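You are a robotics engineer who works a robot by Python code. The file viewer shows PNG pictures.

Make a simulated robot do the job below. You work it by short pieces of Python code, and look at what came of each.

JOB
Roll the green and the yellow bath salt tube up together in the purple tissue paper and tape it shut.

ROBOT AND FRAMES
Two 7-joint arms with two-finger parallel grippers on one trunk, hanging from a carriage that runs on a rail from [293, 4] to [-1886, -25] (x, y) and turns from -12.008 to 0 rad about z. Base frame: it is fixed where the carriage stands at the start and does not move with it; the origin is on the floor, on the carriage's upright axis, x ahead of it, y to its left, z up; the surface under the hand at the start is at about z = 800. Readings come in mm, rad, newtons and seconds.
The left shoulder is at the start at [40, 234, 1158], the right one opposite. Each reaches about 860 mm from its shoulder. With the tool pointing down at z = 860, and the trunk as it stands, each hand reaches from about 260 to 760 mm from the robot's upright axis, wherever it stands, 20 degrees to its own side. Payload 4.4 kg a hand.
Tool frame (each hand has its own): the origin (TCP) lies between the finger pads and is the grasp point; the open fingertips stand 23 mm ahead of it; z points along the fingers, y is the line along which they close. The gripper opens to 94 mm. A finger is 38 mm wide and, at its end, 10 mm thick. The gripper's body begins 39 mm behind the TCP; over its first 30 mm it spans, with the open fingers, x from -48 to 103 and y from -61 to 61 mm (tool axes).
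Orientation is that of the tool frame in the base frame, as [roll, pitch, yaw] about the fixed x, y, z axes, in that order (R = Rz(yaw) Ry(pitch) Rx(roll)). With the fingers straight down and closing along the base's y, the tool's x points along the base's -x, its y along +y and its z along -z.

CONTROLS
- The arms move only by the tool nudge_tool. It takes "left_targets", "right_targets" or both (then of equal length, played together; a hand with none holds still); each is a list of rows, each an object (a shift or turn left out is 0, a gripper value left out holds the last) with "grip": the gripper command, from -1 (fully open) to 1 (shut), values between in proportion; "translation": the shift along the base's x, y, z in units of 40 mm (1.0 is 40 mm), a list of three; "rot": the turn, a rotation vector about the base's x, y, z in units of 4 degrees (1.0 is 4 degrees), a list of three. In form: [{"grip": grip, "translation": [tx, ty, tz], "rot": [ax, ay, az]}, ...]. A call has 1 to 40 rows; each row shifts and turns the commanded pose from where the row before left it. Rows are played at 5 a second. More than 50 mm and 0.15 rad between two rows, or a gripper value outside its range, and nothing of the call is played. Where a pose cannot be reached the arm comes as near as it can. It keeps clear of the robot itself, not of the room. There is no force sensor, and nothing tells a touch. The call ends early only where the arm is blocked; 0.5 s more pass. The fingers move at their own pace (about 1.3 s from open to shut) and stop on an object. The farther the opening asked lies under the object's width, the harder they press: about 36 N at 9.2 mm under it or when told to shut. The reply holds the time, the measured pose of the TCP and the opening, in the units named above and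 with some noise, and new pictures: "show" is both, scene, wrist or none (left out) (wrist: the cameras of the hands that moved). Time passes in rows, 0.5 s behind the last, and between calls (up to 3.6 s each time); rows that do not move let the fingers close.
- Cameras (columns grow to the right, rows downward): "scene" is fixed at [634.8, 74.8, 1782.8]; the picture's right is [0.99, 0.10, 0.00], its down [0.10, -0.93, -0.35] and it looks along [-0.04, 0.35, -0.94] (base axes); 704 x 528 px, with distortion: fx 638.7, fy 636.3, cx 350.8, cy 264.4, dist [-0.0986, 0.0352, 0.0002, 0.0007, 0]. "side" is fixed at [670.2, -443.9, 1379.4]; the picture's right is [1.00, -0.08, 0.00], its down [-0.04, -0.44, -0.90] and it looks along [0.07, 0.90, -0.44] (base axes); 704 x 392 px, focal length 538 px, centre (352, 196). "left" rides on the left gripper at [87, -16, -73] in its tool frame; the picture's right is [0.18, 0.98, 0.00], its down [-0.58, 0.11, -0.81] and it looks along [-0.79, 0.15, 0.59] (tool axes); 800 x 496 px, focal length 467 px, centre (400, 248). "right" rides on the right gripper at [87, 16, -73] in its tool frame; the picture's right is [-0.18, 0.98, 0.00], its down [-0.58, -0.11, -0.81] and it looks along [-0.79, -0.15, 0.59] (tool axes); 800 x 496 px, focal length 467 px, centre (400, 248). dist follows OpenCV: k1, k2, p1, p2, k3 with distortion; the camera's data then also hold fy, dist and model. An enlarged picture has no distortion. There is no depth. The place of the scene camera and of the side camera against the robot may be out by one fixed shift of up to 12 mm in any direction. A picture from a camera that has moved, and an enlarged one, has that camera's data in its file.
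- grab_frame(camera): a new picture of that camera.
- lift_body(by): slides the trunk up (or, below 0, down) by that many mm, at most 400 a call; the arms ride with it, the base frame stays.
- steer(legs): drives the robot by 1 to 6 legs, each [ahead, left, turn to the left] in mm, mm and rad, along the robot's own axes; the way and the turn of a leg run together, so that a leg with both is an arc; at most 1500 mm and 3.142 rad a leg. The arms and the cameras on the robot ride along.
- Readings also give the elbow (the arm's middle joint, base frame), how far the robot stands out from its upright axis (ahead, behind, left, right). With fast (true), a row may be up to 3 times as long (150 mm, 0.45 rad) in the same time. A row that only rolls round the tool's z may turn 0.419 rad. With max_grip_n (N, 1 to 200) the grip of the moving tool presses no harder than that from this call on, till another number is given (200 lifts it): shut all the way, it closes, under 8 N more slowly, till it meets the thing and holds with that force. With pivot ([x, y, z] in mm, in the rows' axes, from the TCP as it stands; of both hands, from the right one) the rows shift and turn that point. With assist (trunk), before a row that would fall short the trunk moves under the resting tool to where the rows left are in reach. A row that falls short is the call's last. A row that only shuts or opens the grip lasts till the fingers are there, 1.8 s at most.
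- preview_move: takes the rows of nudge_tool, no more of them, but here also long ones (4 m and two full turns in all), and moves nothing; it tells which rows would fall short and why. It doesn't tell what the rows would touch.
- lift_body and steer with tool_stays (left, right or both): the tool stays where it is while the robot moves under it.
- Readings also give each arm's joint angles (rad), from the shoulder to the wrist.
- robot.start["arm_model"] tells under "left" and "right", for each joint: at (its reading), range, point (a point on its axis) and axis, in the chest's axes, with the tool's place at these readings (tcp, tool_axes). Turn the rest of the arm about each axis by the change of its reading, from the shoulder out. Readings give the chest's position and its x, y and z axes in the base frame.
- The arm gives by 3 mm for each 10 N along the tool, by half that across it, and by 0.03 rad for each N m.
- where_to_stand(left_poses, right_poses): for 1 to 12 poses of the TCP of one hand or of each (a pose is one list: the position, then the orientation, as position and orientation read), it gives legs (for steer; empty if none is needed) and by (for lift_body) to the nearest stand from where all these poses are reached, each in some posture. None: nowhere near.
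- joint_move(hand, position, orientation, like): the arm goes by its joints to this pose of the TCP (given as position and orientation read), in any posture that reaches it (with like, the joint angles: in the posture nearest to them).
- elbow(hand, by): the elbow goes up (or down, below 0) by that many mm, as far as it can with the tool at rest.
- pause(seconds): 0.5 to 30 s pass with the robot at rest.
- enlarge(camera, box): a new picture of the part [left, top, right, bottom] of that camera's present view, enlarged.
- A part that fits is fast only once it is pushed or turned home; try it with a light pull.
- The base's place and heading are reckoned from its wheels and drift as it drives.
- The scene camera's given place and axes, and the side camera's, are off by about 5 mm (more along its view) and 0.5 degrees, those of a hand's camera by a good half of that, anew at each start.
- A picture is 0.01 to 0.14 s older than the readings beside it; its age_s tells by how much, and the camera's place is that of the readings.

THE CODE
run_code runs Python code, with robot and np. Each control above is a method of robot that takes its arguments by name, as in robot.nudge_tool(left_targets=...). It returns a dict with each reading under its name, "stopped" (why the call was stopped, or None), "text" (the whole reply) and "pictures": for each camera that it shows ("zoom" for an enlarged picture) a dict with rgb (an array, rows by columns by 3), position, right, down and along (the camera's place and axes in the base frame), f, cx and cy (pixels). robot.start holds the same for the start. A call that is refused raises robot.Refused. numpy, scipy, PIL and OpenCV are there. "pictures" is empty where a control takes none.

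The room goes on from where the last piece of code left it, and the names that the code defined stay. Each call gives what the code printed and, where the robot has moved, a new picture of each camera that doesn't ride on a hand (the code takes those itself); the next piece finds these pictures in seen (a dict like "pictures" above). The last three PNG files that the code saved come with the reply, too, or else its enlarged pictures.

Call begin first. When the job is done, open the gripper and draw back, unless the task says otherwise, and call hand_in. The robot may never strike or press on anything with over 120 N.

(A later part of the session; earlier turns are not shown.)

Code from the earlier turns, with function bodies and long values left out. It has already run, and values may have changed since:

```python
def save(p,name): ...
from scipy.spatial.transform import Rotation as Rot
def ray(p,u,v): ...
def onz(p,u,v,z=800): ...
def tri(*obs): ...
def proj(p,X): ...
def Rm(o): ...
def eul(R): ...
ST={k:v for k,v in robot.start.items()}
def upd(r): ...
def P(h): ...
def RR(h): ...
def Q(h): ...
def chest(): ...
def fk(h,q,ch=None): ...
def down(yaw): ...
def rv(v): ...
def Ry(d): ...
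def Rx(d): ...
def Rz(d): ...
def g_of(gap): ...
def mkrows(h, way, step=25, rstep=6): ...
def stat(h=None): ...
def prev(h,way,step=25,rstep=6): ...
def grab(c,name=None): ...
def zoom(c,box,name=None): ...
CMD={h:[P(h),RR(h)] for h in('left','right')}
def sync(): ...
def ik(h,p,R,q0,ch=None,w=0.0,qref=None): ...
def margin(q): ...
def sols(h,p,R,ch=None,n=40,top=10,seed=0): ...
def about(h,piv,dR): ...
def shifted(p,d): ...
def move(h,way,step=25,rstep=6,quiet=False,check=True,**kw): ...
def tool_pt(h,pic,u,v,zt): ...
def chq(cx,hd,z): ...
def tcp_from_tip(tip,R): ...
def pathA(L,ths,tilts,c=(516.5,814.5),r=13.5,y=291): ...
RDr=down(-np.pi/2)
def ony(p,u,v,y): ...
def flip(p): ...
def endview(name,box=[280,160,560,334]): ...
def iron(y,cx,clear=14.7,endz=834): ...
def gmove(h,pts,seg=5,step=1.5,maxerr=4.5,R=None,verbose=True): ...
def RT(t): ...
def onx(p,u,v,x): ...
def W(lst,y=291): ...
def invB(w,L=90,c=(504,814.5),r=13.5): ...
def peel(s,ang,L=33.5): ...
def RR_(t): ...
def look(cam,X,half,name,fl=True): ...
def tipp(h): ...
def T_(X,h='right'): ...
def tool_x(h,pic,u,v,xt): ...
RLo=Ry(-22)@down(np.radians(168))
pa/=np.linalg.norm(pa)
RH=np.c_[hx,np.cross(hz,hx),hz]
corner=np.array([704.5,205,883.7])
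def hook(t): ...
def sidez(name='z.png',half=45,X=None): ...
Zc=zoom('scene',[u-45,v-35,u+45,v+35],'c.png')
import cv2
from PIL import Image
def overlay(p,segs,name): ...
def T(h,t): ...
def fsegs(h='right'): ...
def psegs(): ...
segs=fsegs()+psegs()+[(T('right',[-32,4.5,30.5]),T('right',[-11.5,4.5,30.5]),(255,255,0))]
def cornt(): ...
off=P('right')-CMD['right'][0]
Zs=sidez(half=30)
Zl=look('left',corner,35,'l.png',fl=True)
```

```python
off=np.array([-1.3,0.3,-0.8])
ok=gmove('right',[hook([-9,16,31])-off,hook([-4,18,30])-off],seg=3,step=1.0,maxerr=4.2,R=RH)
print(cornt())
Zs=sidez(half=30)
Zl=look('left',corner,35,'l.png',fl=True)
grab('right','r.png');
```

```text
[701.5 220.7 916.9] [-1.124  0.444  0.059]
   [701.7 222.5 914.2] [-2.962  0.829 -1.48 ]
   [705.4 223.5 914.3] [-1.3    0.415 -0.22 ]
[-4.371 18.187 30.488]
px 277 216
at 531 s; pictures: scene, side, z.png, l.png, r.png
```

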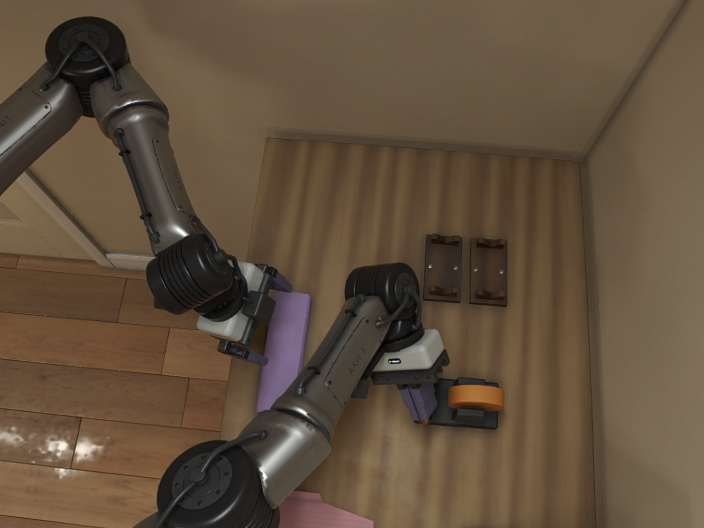

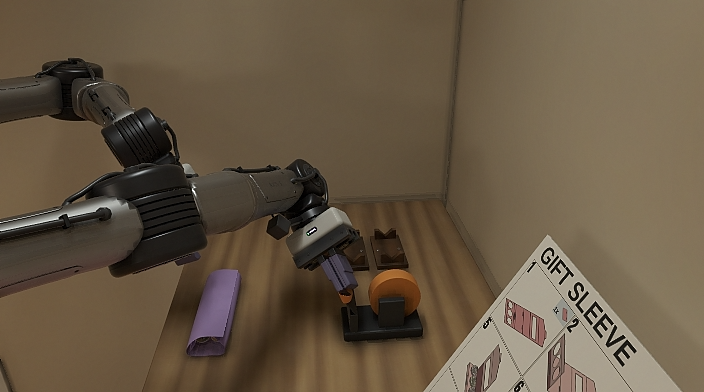

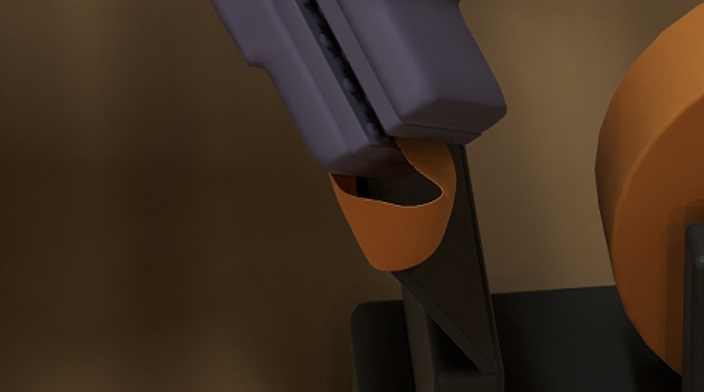

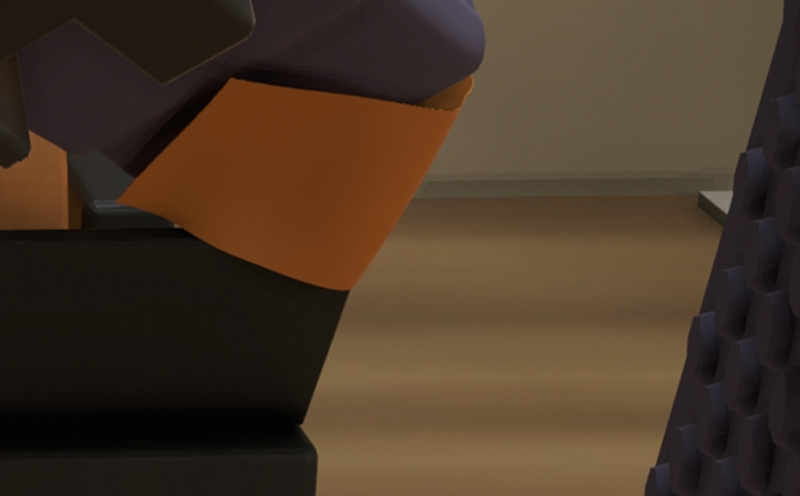

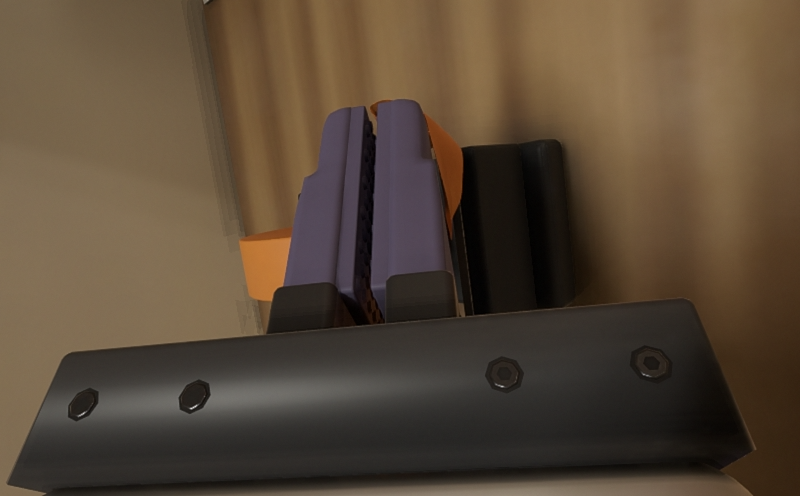

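```python
ok=gmove('right',[hook([-3,24,31])-off],seg=3,step=1.0,maxerr=4.5,R=RH)
print(cornt())
Zs=sidez(half=30)
Zl=look('left',corner,35,'l.png',fl=True)
grab('right','r.png');
```

```text
[705.2 225.  915. ] [-3.136  1.444 -0.67 ]
   [708.1 223.8 916. ] [-1.873 -0.228 -0.82 ]
   [710.4 225.  916. ] [-1.209  0.501 -1.97 ]
[-2.23  23.321 30.484]
px 277 216
at 534 s; pictures: scene, side, z.png, l.png, r.png
```

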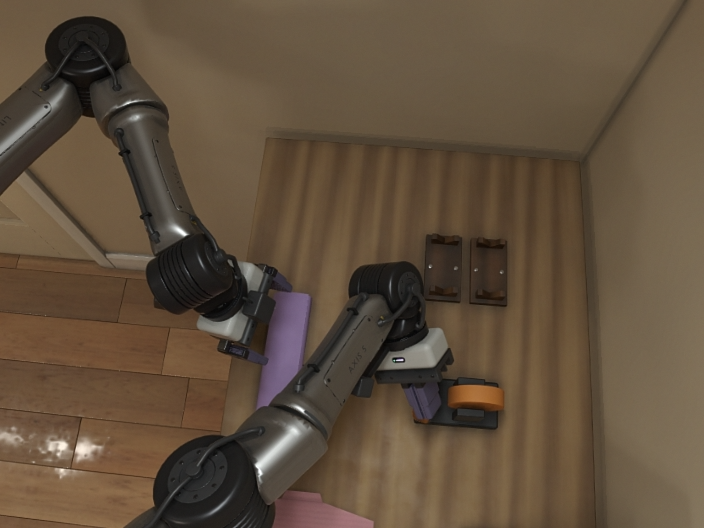

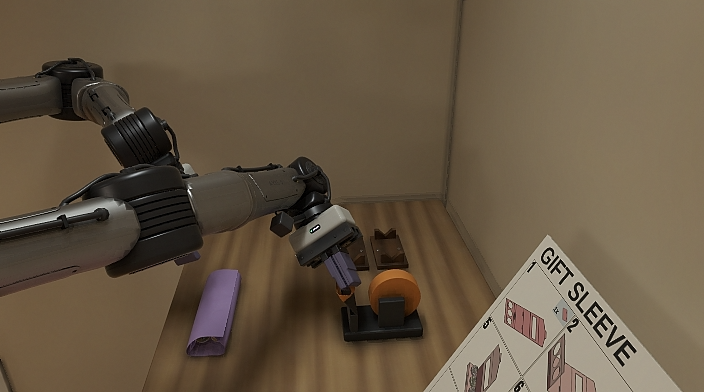

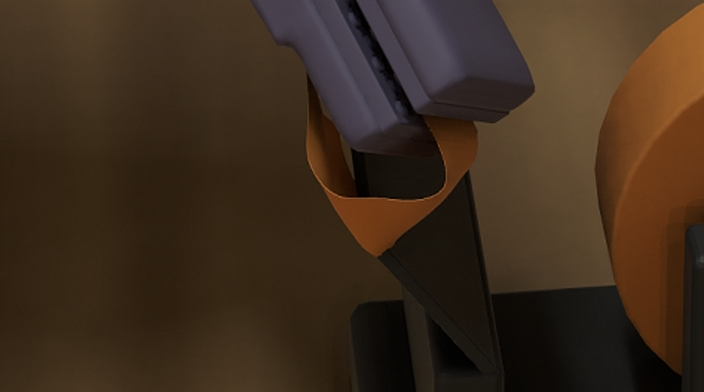

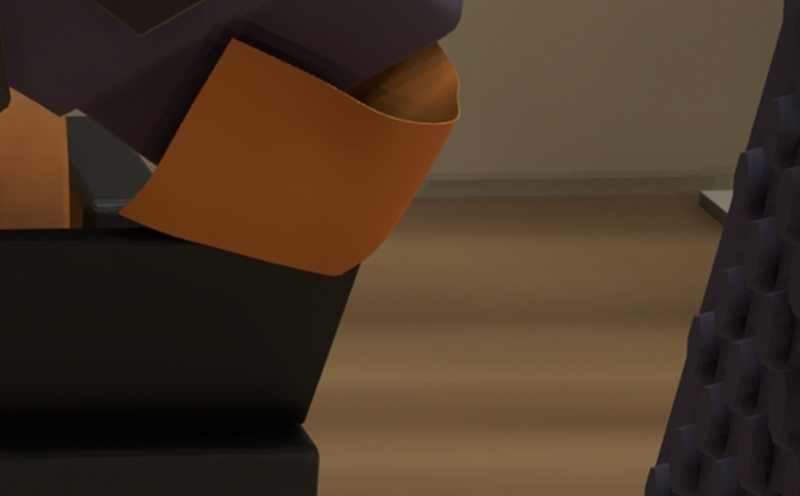

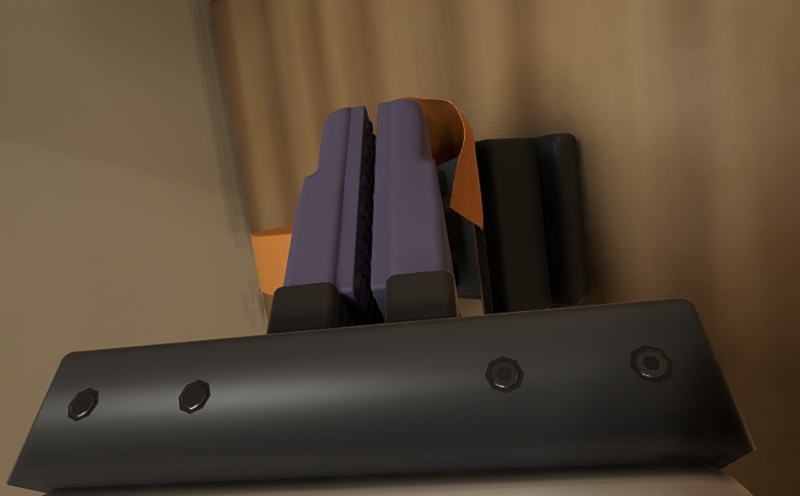

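```python
ok=gmove('right',[hook([-10,24,35])-off],seg=3,step=1.0,maxerr=4.5,R=RH)
print(cornt())
Zs=sidez(half=36)
Zl=look('left',corner,40,'l.png',fl=True)
grab('right','r.png');
```

```text
[707.8 224.4 917.6] [-2.318  0.608 -2.491]
   [707.9 224.8 921.4] [-0.727  1.715 -0.812]
   [705.3 223.6 922.4] [-1.836  1.222 -1.934]
[-8.91  22.854 35.25 ]
px 277 216
at 536 s; pictures: scene, side, z.png, l.png, r.png
```

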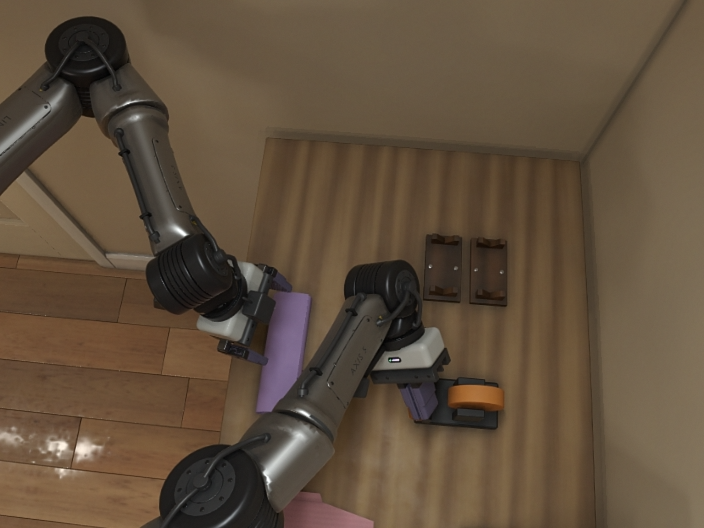

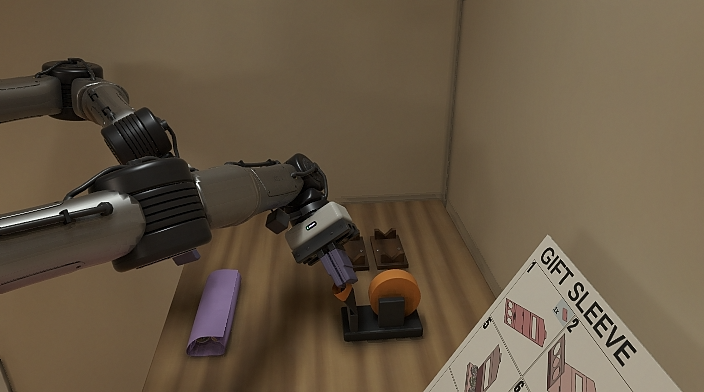

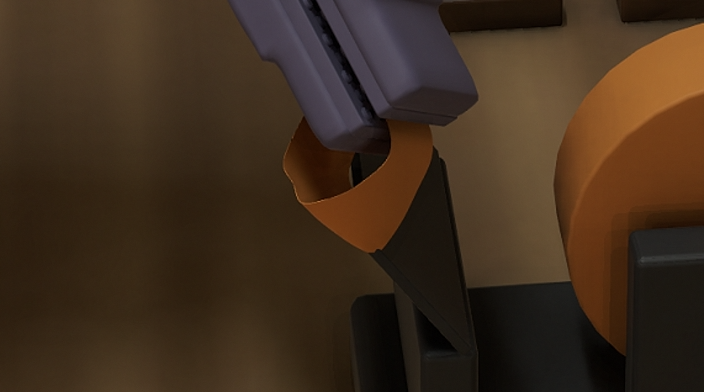

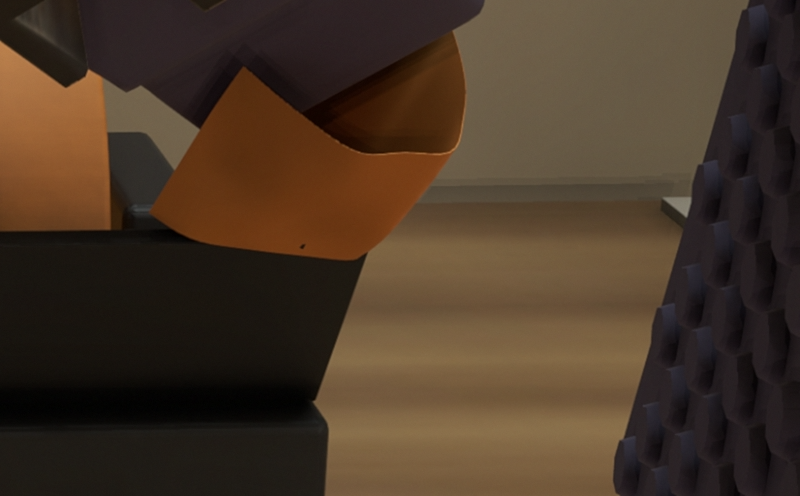

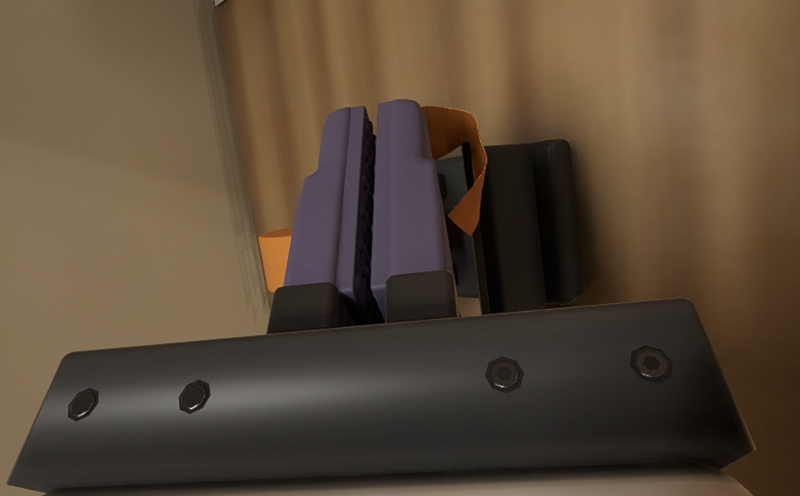

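```python
Zr=grab('right')
a=tri([(Zl,245,68),(Zr,447,215)]) if False else None
o1,d1=ray(Zl,245,68);o2,d2=ray(Zr,447,215)
def tri2(o1,d1,o2,d2):
    A=np.array([d1,-d2]).T;t=np.linalg.lstsq(A,o2-o1,rcond=None)[0];return (o1+t[0]*d1+o2+t[1]*d2)/2,np.linalg.norm(o1+t[0]*d1-o2-t[1]*d2)
def totool(X,h='right'): return RR(h).T@(X-P(h))
X,e=tri2(o1,d1,o2,d2);print(X,e,totool(X))
o1,d1=ray(Zl,150,213);o2,d2=ray(Zr,472,235);X,e=tri2(o1,d1,o2,d2);print(X,e,totool(X))
S=shifted(grab('side'),[-5,-11.5,0])
for uv in [(369,296),(393,276),(421,298),(395,320)]: print(ony(S,*uv,228))
zoom('right',[380,80,540,260],'r.png');
```

```text
[703.594 224.511 906.438] 0.4741308338995632 [-9.187 10.558  7.914]
[710.224 233.58  886.361] 0.09712744299520142 [-29.91   16.659  15.826]
[748.779 228.    871.927]
[785.396 228.    907.248]
[831.517 228.    863.002]
[791.499 228.    822.188]
at 536 s; pictures: r.png
```

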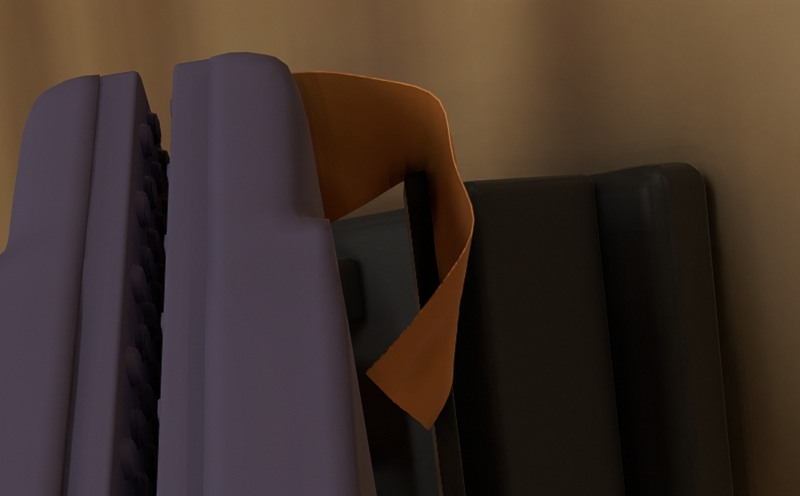

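```python
ok=gmove('right',[hook([-20,20,37])-off],seg=3,step=1.0,maxerr=4.5,R=RH)
print(cornt())
Zs=sidez(half=36)
Zl=look('left',corner,40,'l.png',fl=True)
zoom('right',[360,60,560,290],'r.png');
```

```text
[703.5 221.7 925. ] [-1.598  0.737 -0.494]
   [700.7 221.4 925.3] [-2.36   1.851 -1.354]
   [699.2 219.4 926.3] [-1.822  1.265 -1.515]
   [697.8 218.2 926.9] [-1.184  1.479 -2.075]
[-18.389  19.207  37.125]
px 277 216
at 540 s; pictures: scene, side, z.png, l.png, r.png
```

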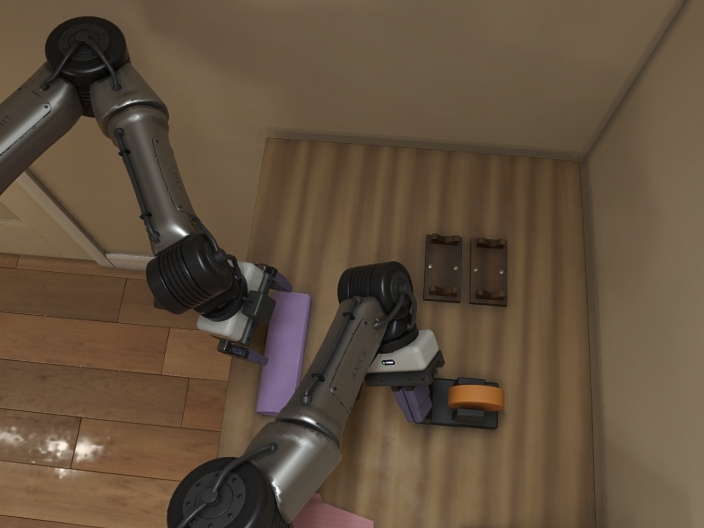

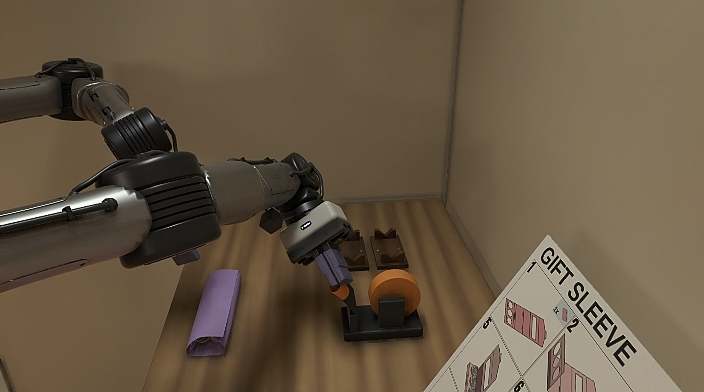

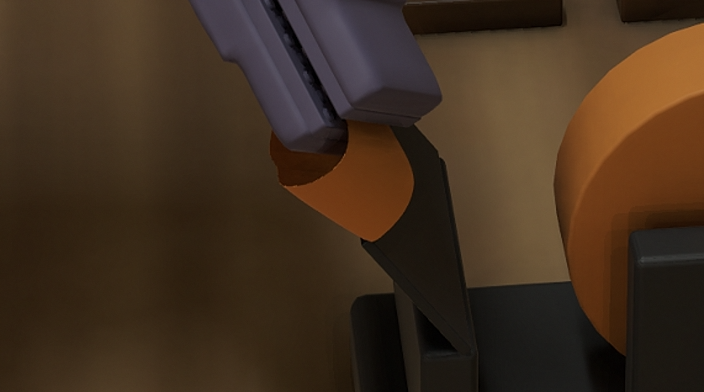

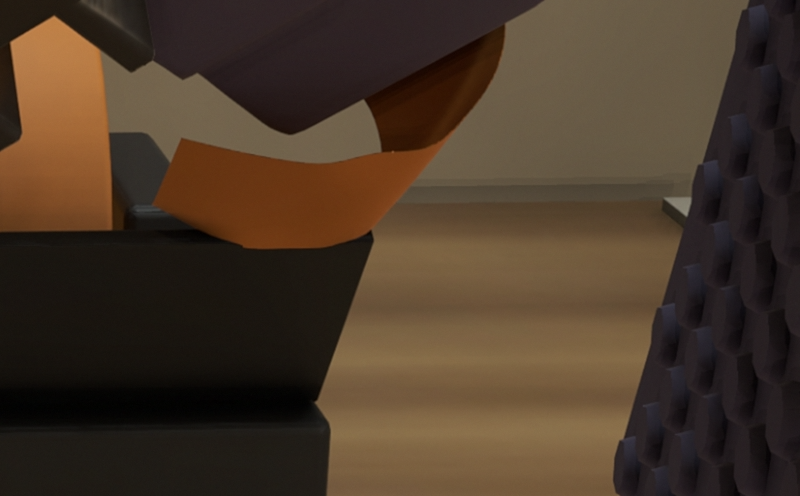

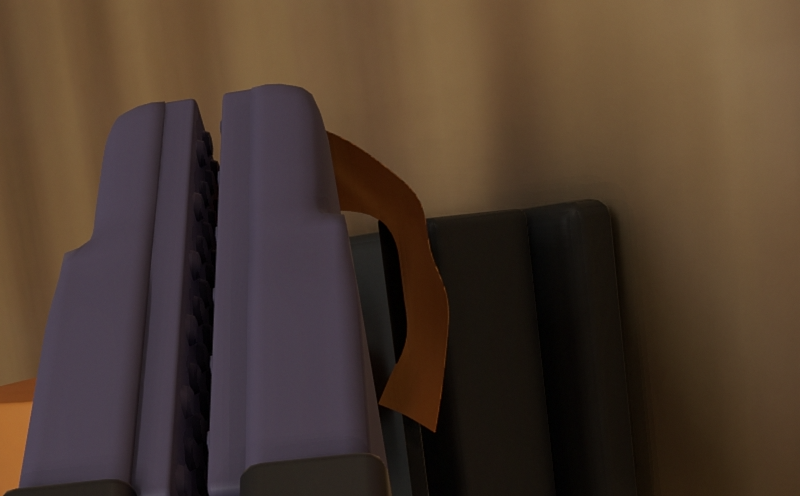

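```python
ok=gmove('right',[hook([-25,15,46])-off],seg=3,step=1.0,maxerr=4.5,R=RH)
print(cornt())
Zs=sidez(half=36)
Zl=look('left',corner,40,'l.png',fl=True)
zoom('right',[360,60,560,290],'r.png');
```

```text
[694.4 218.8 928.9] [-2.138  1.372 -1.381]
   [691.9 219.2 930.3] [-2.192  1.065 -1.287]
   [690.2 219.7 931.1] [-1.446  0.858 -1.793]
   [687.3 220.1 932.4] [-1.9    0.551 -1.799]
[-24.645  13.825  45.793]
px 277 216
at 543 s; pictures: scene, side, z.png, l.png, r.png
```

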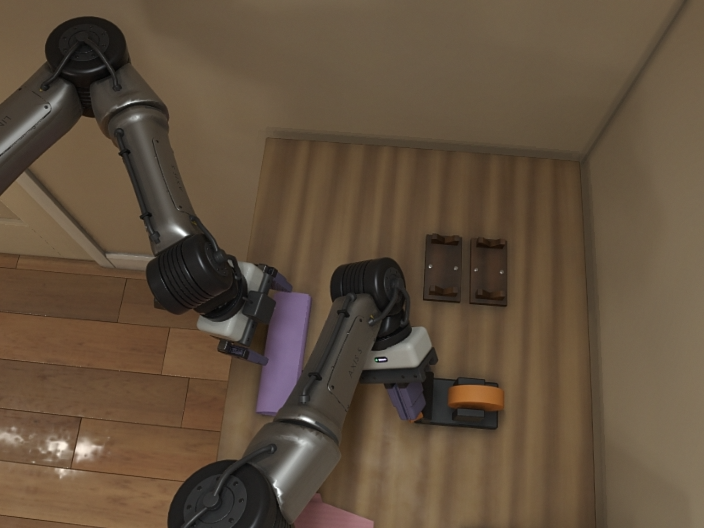

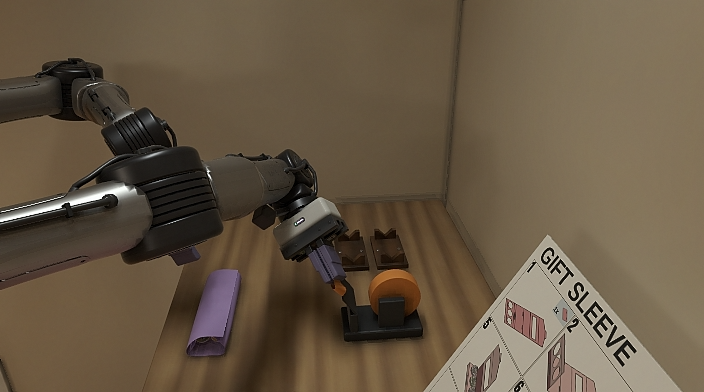

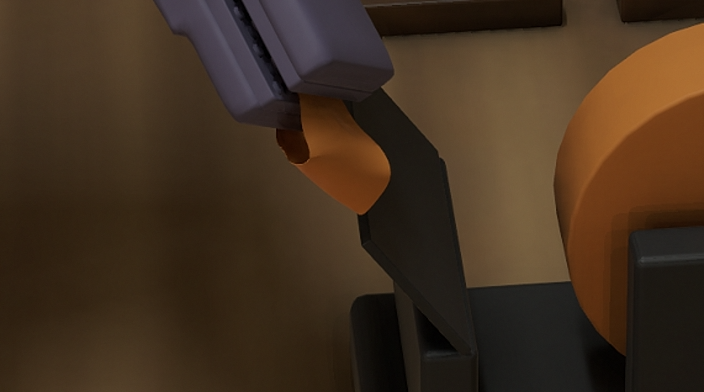

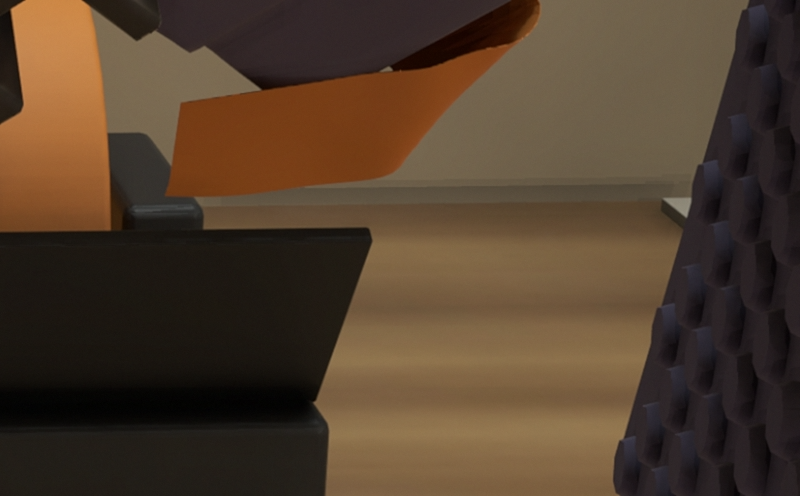

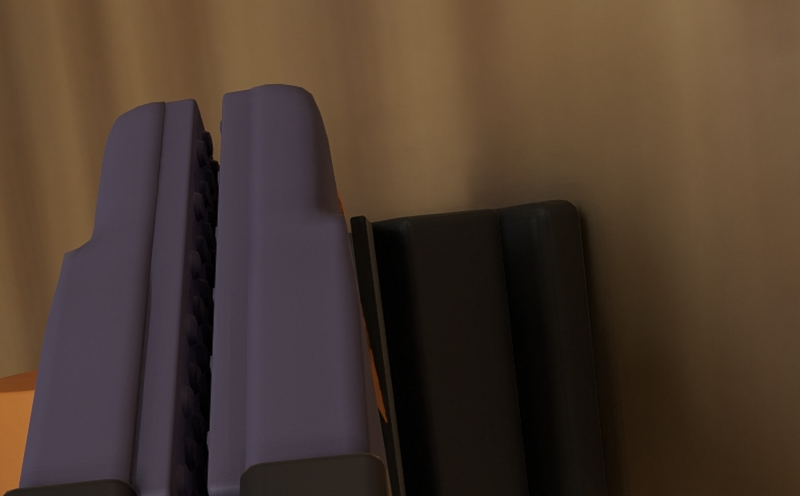

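```python
move('right',[(hook([-50,10,55]),RH)],step=4)
X=T('right',[-15,5,28])
Zs=sidez(half=28,X=X+np.array([0,0,-8]))
Zl=look('left',X,36,'l.png',fl=True)
Sc=grab('scene');u,v=proj(shifted(Sc,[-8.5,7,0]),X);Zc=zoom('scene',[u-40,v-30,u+40,v+30],'c.png')
```

```text
right p [668.7 208.9 949. ] err [-1.284  0.364 -1.192] rerr [-0.083 -0.015  0.135] gap 1.8 q [1.59, -0.23, -2.06, 0.93, 1.33, -1.97, 0.12] elb [533.4, 25.1, 1150.9]
px 257 258
at 545 s; pictures: scene, side, z.png, l.png, c.png
```

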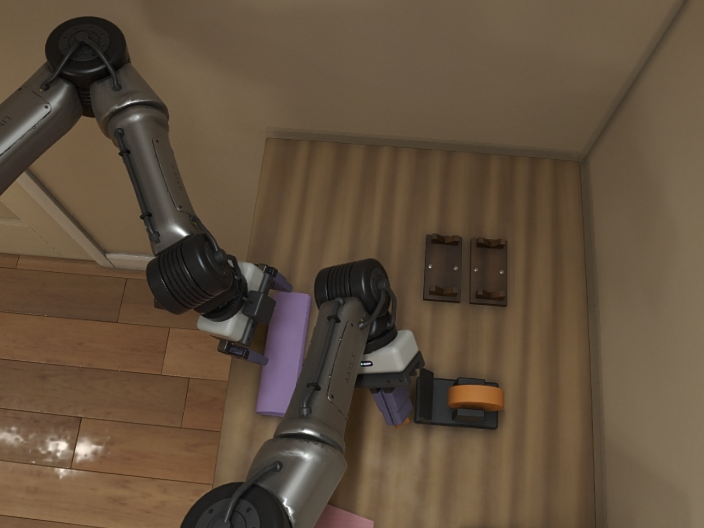

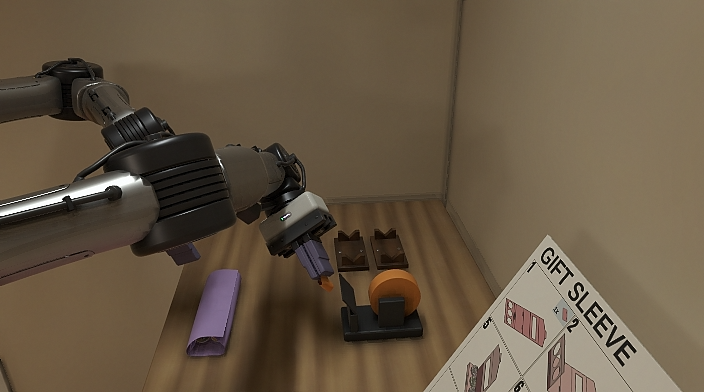

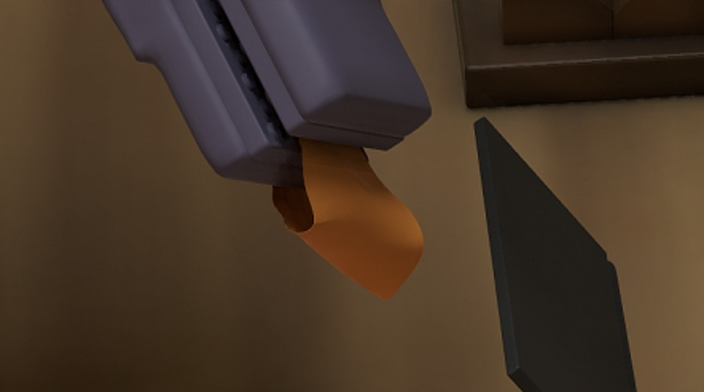

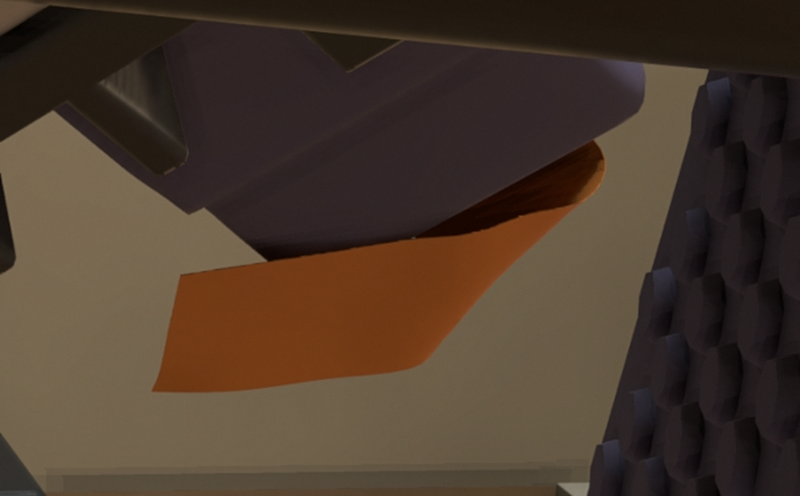

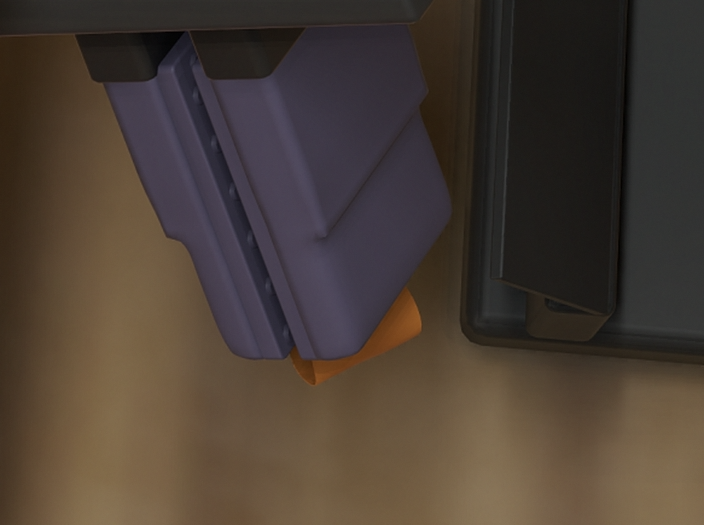

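```python
print(down(0)); print(RDr)
way=[([640,215,985],Ry(-20)@RDr),([610,250,975],down(-45)),([595,290,955],down(-10))]
prev('right',way)
move('right',way,step=12,rstep=4)
X=T('right',[-15,5,28])
grab('left','l0.png')
Zl=look('left',X,50,'l.png',fl=True)
```

```text
[[ 1.  0.  0.]
 [ 0. -1. -0.]
 [ 0.  0. -1.]]
[[ 0. -1. -0.]
 [-1. -0. -0.]
 [ 0.  0. -1.]]
every row is in reach
STOPPED stopped in row 20 (left hand): the arm was blocked; the commanded pose is now the measured one
t: 557.9
left_position: [484.8, 324.1, 960.7]
left_orientation: [-3.056, 0.389, 3.046]
left_finger_gap: 94.1
left_joint angles: [1.356, 0.935, -1.496, 2.22, 1.175, -1.248, 0.857]
left_elbow: [205.6, 583.6, 1113.5]
right_position: [591.7, 275.5, 956.9]
right_orientation: [2.999, -0.024, 2.989]
right_finger_gap: 1.8
right_joint angles: [1.525, 0.079, -1.644, 1.381, 1.531, -1.342, 1.808]
right_elbow: [586.6, -71.9, 1143.8]
right joints allow a turn about the tool's z of: [1.222, -4.712]
trunk travel left (down, up): [-382.0, 388.0]
robot x, y, heading: [117.9, -0.5, 0.347]
stands out: [586.0, 94.0, 587.0, 302.0]
chest position: [118.2, 4.6, 1164.9]
chest axes: [[0.9396, 0.3423, 0.0], [-0.3423, 0.9396, 0.0009], [0.0003, -0.0009, 1.0]]
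stopped in row 20 (left hand): the arm was blocked; the commanded pose is now the measured one
Traceback (most recent call last):
  File "code116", line 4, in <module>
    move('right',way,step=12,rstep=4)
    ~~~~^^^^^^^^^^^^^^^^^^^^^^^^^^^^^
  File "code31", line 13, in move
    return _move(h,way,step,rstep,quiet,**kw)
  File "code6", line 49, in move
    raise RuntimeError('stopped')
RuntimeError: stopped
at 558 s; pictures: scene, side
```

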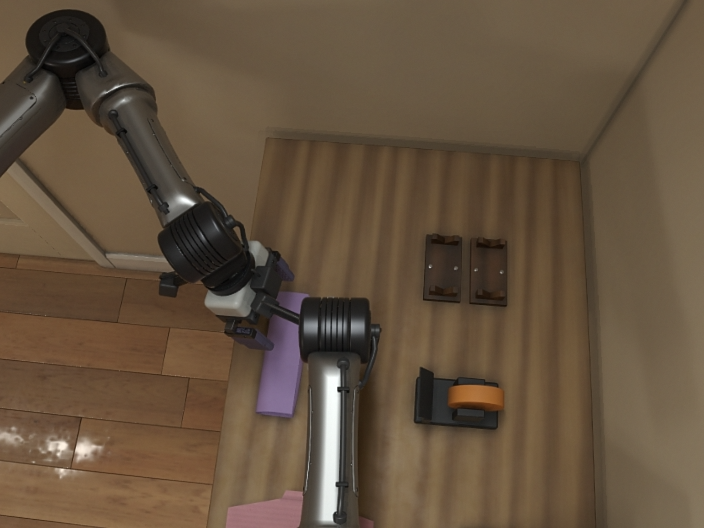

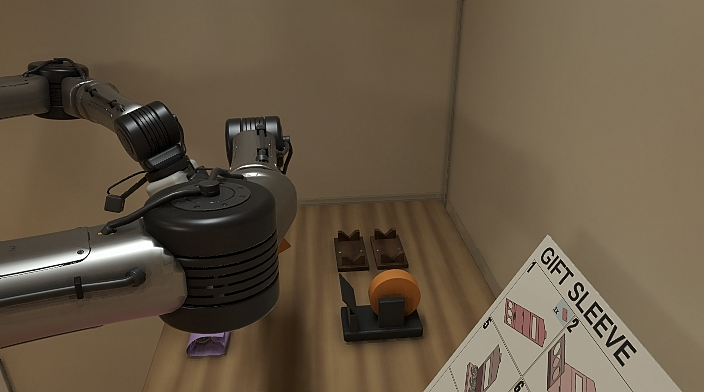

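```python
CMD['right']=[P('right').copy(),RR('right').copy()];CMD['left']=[P('left').copy(),RR('left').copy()]
def dn(deg): return down(np.radians(deg))
move('right',[(P('right')+np.array([45,-25,10]),RR('right'))],step=8)
stat('left')
grab('left','l.png');grab('right','r.png');
```

```text
right p [637.7 250.3 968.2] err [ 1.  -0.2  1.3] rerr [-0.411 -0.399 -0.509] gap 1.8 q [1.53, 0.14, -1.62, 1.33, 1.55, -1.37, 1.7] elb [596.6, -96.2, 1148.0]
left p [484.6 321.2 960.3] err [-0.2 -2.9 -0.4] rerr [ 1.911 -0.089 -0.48 ] gap 94.1 q [1.36, 0.92, -1.5, 2.23, 1.15, -1.27, 0.86] elb [205.6, 580.5, 1115.3]
at 560 s; pictures: scene, side, l.png, r.png
```

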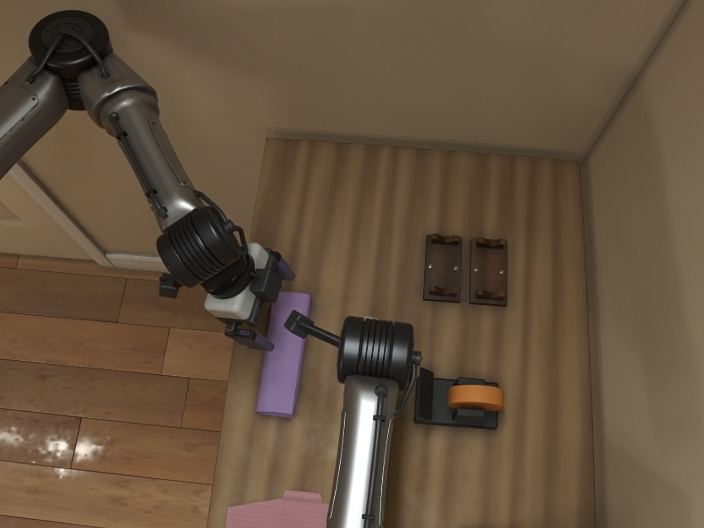

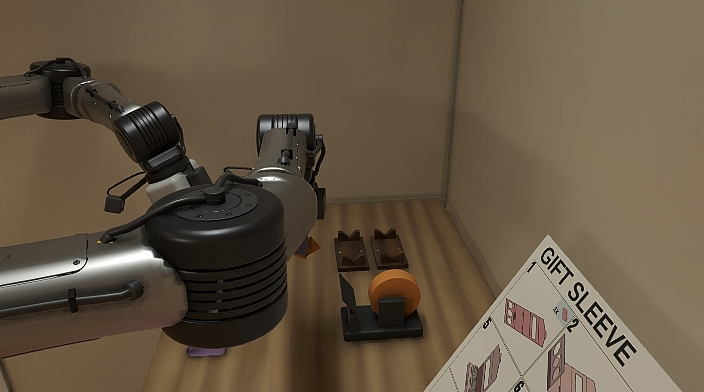

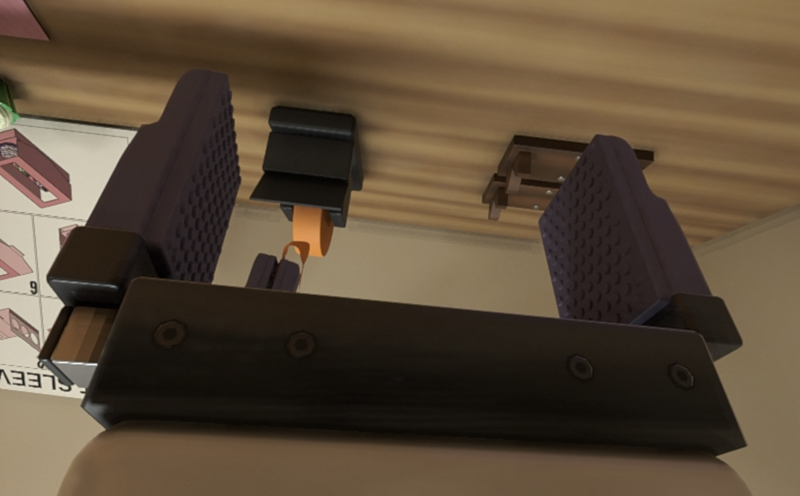

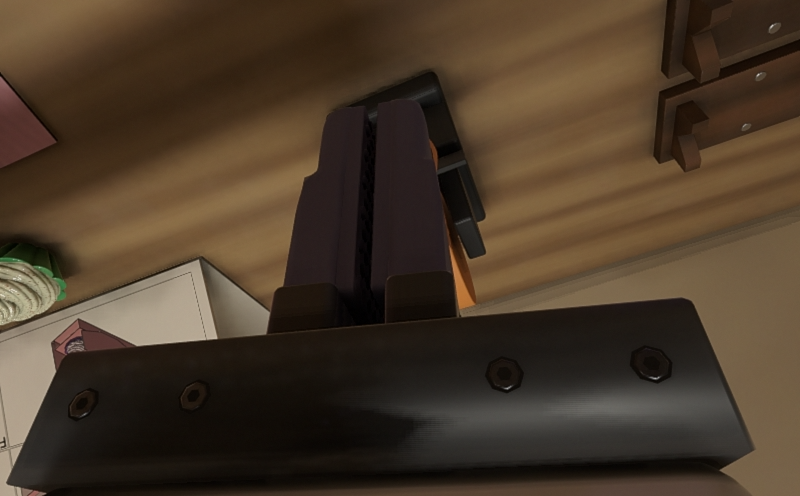

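```python
X=T('right',[-10,5,25])
Zl=look('left',X,32,'l.png',fl=True)
Zs=sidez(half=24,X=X+np.array([0,0,-8]))
```

```text
px 288 269
at 560 s; pictures: l.png, z.png
```

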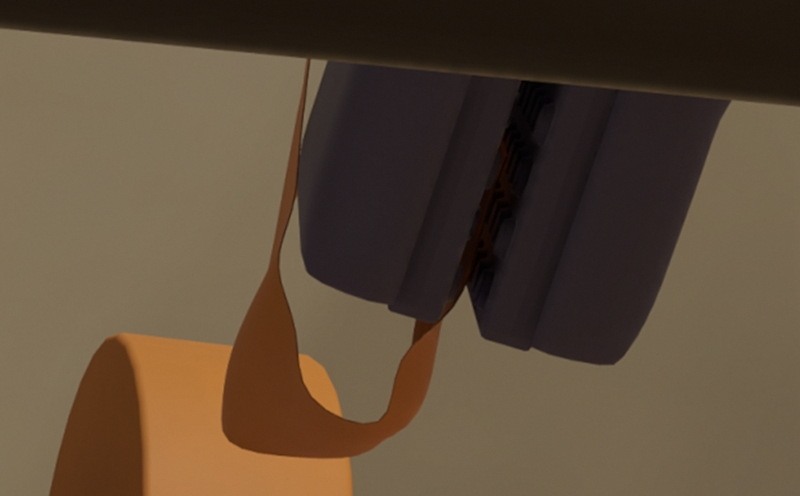

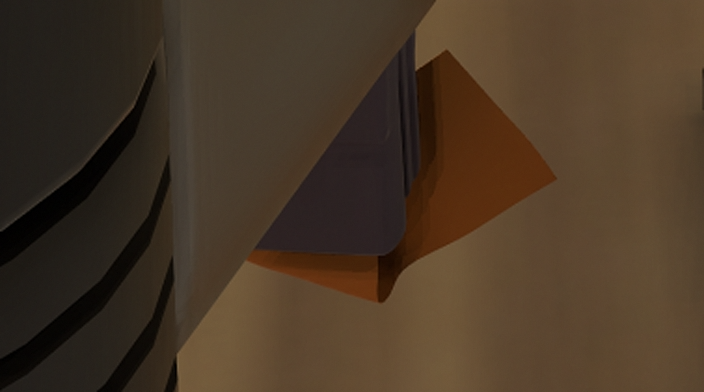

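```python
def hsph(h,p,R,gap=None):
    if gap is None: gap=ST[h+'_finger_gap']
    s=-1 if h=='left' else 1
    L=[]
    for sy in (-1,1):
        for z in (16,2): 
            for x in (-12,0,12): L.append((x,sy*(gap/2+5),z,8))
        for z in (-12,-28):
            for x in (-10,10): L.append((x,sy*(gap/2+9),z,12))
    for x in (-24,0,24):
        for y in (-40,-13,13,40):
            for z in (-62,-92): L.append((x,y,z,26))
    L+= [(87,s*16,-73,24),(95,s*18,-85,24),(62,s*10,-110,16),(40,s*6,-130,16),(0,0,-135,42),(0,0,-170,45),(0,0,-205,58)]
    L=np.array(L,float);return p+L[:,:3]@R.T,L[:,3]
def hh(pl,Rl,pr,Rr,gl=None,gr=None):
    a,ra=hsph('left',pl,Rl,gl);b,rb=hsph('right',pr,Rr,gr)
    D=np.linalg.norm(a[:,None]-b[None],axis=2)-ra[:,None]-rb[None];i,j=np.unravel_index(D.argmin(),D.shape)
    return D.min(),i,j
def pathposes(h,way,step=8,rstep=4):
    p0,R0=CMD[h][0].copy(),CMD[h][1].copy();out=[]
    for r in mkrows(h,way,step,rstep)[0]:
        p0=p0+40*np.array(r['translation']);R0=Rot.from_rotvec(np.radians(4*np.array(r['rot']))).as_matrix()@R0;out.append((p0,R0))
    return out
def clear(h,way):
    o='left' if h=='right' else 'right';m=(1e9,)
    for p,R in pathposes(h,way):
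        d=hh(p,R,P(o),RR(o)) if h=='left' else hh(P(o),RR(o),p,R)
        if d[0]<m[0]: m=(d[0],d[1],d[2],p)
    return m
def smove(h,way,minc=12,**kw):
    m=clear(h,way);print('hand-hand clearance %.0f'%m[0],m[1:], 'final eul deg',np.degrees(eul(pathposes(h,way)[-1][1])).round(0))
    if m[0]<minc: raise RuntimeError('too near')
    return move(h,way,**kw)
# check on the bump pose
print('bump pose',hh(np.array([484.8,324.1,960.7]),Rm([-3.056,0.389,3.046]),np.array([591.7,275.5,956.9]),Rm([2.999,-0.024,2.989])))
print('now',hh(P('left'),RR('left'),P('right'),RR('right')))
print(np.degrees(eul(RLo)))
smove('right',[([650,215,985],dn(180)),([650,200,990],RDr),([650,190,990],Ry(-35)@RDr),(hook([-60,5,45]),RH)],step=15,rstep=5)
smove('left',[([481,301,960],RLo)],step=8,rstep=3)
X=T('right',[-15,5,25])
Zs=sidez(half=28,X=X+np.array([0,0,-8]))
Zl=look('left',X,36,'l.png',fl=True)
```

```text
bump pose (np.float64(-22.621870642766844), np.int64(20), np.int64(45))
now (np.float64(24.600464100839673), np.int64(20), np.int64(45))
[175.198  21.495 167.088]
hand-hand clearance 18 (np.int64(23), np.int64(50), array([661.92 , 193.295, 957.987])) final eul deg [-135.  -35. -120.]
right p [667.4 195.3 946.5] err [ 1.506  0.907 -0.816] rerr [ 0.563 -0.386  0.02 ] gap 1.4 q [1.62, -0.18, -2.07, 1.04, 1.36, -1.96, 0.19] elb [546.2, 6.4, 1161.7]
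hand-hand clearance 19 (np.int64(26), np.int64(50), array([481., 301., 960.])) final eul deg [175.  21. 167.]
left p [481.4 299.8 957.5] err [ 0.4 -1.2 -2.5] rerr [ 1.678 -0.271 -0.207] gap 94.1 q [1.4, 0.83, -1.54, 2.28, 1.06, -1.42, 0.9] elb [244.4, 568.1, 1110.9]
px 245 265
at 570 s; pictures: scene, side, z.png, l.png
```

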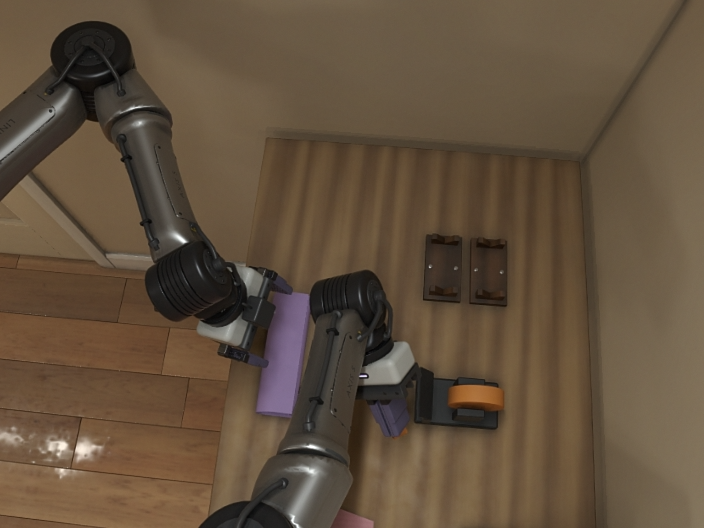

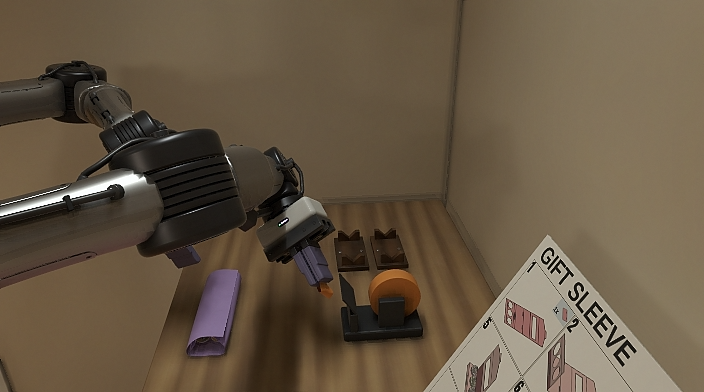

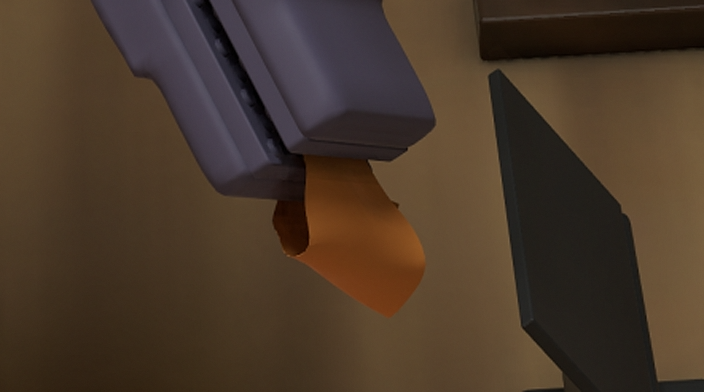

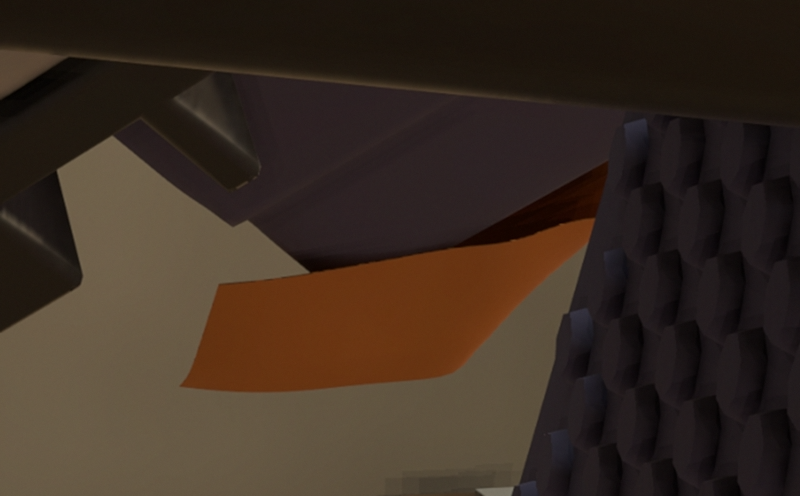

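```python
DP=[]
for a in np.arange(0,360,10):
    for y in (228,240,252): DP.append((790+42*np.cos(np.radians(a)),y,865+42*np.sin(np.radians(a))))
for x in (768,790,812):
    for y in (213,267): DP.append((x,y,875))
DP=np.array(DP)
PL=np.array([corner+np.array([0,y,0])+pa*s for y in np.arange(0,71,5) for s in np.arange(0,36,5)])
def dclear(p,R,pts,h='right'):
    a,r=hsph(h,p,R);D=np.linalg.norm(a[:,None]-pts[None],axis=2)-r[:,None];return round(float(D.min()),1)
def hk(t,R): return corner-R@np.array(t,float)
for roll in (0,-15,-30):
    Rn=RH@Rz(roll)
    for t in ([-45,0,25],[-28,2,20],[-28,25,25],[-24,36,42],[-18,36,58],[-14,25,75]):
        p=hk(t,Rn);print(roll,t,p.round(0),'roll',dclear(p,Rn,DP),'plate',dclear(p,Rn,PL),'hands %.0f'%hh(P('left'),RR('left'),p,Rn)[0],'lowest %.0f'%(hsph('right',p,Rn)[0][:,2]-hsph('right',p,Rn)[1]).min())
print(Rz(30))
```

```text
0 [-45, 0, 25] [676. 191. 924.] roll 69.6 plate 26.7 hands 22 lowest 897
0 [-28, 2, 20] [687. 199. 913.] roll 52.8 plate 8.9 hands 33 lowest 885
0 [-28, 25, 25] [703. 203. 929.] roll 45.1 plate 18.6 hands 51 lowest 901
0 [-24, 36, 42] [707. 218. 943.] roll 44.8 plate 32.5 hands 60 lowest 915
0 [-18, 36, 58] [703. 233. 948.] roll 50.3 plate 37.5 hands 61 lowest 921
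0 [-14, 25, 75] [689. 248. 950.] roll 61.5 plate 39.3 hands 55 lowest 922
-15 [-45, 0, 25] [686. 192. 930.] roll 63.8 plate 26.7 hands 33 lowest 902
-15 [-28, 2, 20] [693. 200. 916.] roll 48.9 plate 8.9 hands 39 lowest 888
-15 [-28, 25, 25] [712. 208. 928.] roll 36.3 plate 18.6 hands 60 lowest 900
-15 [-24, 36, 42] [715. 225. 940.] roll 35.4 plate 30.6 hands 68 lowest 912
-15 [-18, 36, 58] [710. 240. 945.] roll 42.5 plate 33.8 hands 69 lowest 917
-15 [-14, 25, 75] [694. 253. 947.] roll 56.0 plate 36.0 hands 61 lowest 919
-30 [-45, 0, 25] [697. 195. 934.] roll 56.9 plate 26.7 hands 45 lowest 906
-30 [-28, 2, 20] [700. 203. 918.] roll 44.5 plate 8.9 hands 46 lowest 890
-30 [-28, 25, 25] [719. 214. 925.] roll 27.9 plate 18.5 hands 67 lowest 898
-30 [-24, 36, 42] [722. 233. 934.] roll 27.5 plate 27.6 hands 76 lowest 907
-30 [-18, 36, 58] [715. 248. 939.] roll 35.9 plate 29.0 hands 75 lowest 911
-30 [-14, 25, 75] [698. 258. 943.] roll 51.9 plate 32.3 hands 65 lowest 915
[[ 0.866 -0.5    0.   ]
 [ 0.5    0.866  0.   ]
 [ 0.     0.     1.   ]]
at 570 s; pictures: none, as the robot has not moved
```

```python
R2=RH@Rz(-25)
smove('right',[(hk([-55,-6,35],R2),R2),(hk([-40,-2,21],R2),R2)],step=6,rstep=3)
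smove('left',[([470,285,950],RLo)],step=8,rstep=3)
off=P('right')-CMD['right'][0];print(off)
move('right',[(hk([-29,4,20],R2)-off,R2)],step=3)
print(cornt())
Zs=sidez(half=30)
Zl=look('left',corner,36,'l.png',fl=True)
zoom('right',[330,60,560,320],'r.png');
```

```text
hand-hand clearance 21 (np.int64(26), np.int64(50), array([668.414, 194.153, 946.913])) final eul deg [-154.  -50.  -92.]
right p [694.1 193.6 927.1] err [ 0.878 -0.017  1.112] rerr [ 0.886 -0.309  0.058] gap 1.4 q [1.57, -0.21, -2.12, 0.89, 1.33, -1.88, -0.33] elb [539.4, 18.2, 1142.5]
hand-hand clearance 44 (np.int64(26), np.int64(50), array([477.333, 295.667, 956.667])) final eul deg [175.  21. 167.]
left p [470.1 283.2 950.4] err [ 0.1 -1.8  0.4] rerr [ 1.678 -0.271 -0.207] gap 94.1 q [1.37, 0.81, -1.56, 2.32, 1.01, -1.44, 0.96] elb [251.8, 566.3, 1106.8]
[ 0.978 -0.317  1.012]
right p [698.1 202.6 918.9] err [-0.282  0.53   1.283] rerr [ 0.887 -0.272  0.014] gap 1.4 q [1.53, -0.25, -2.13, 0.79, 1.32, -1.87, -0.38] elb [530.6, 29.5, 1132.5]
[-28.388   3.511  21.624]
px 303 235
at 576 s; pictures: scene, side, z.png, l.png, r.png
```

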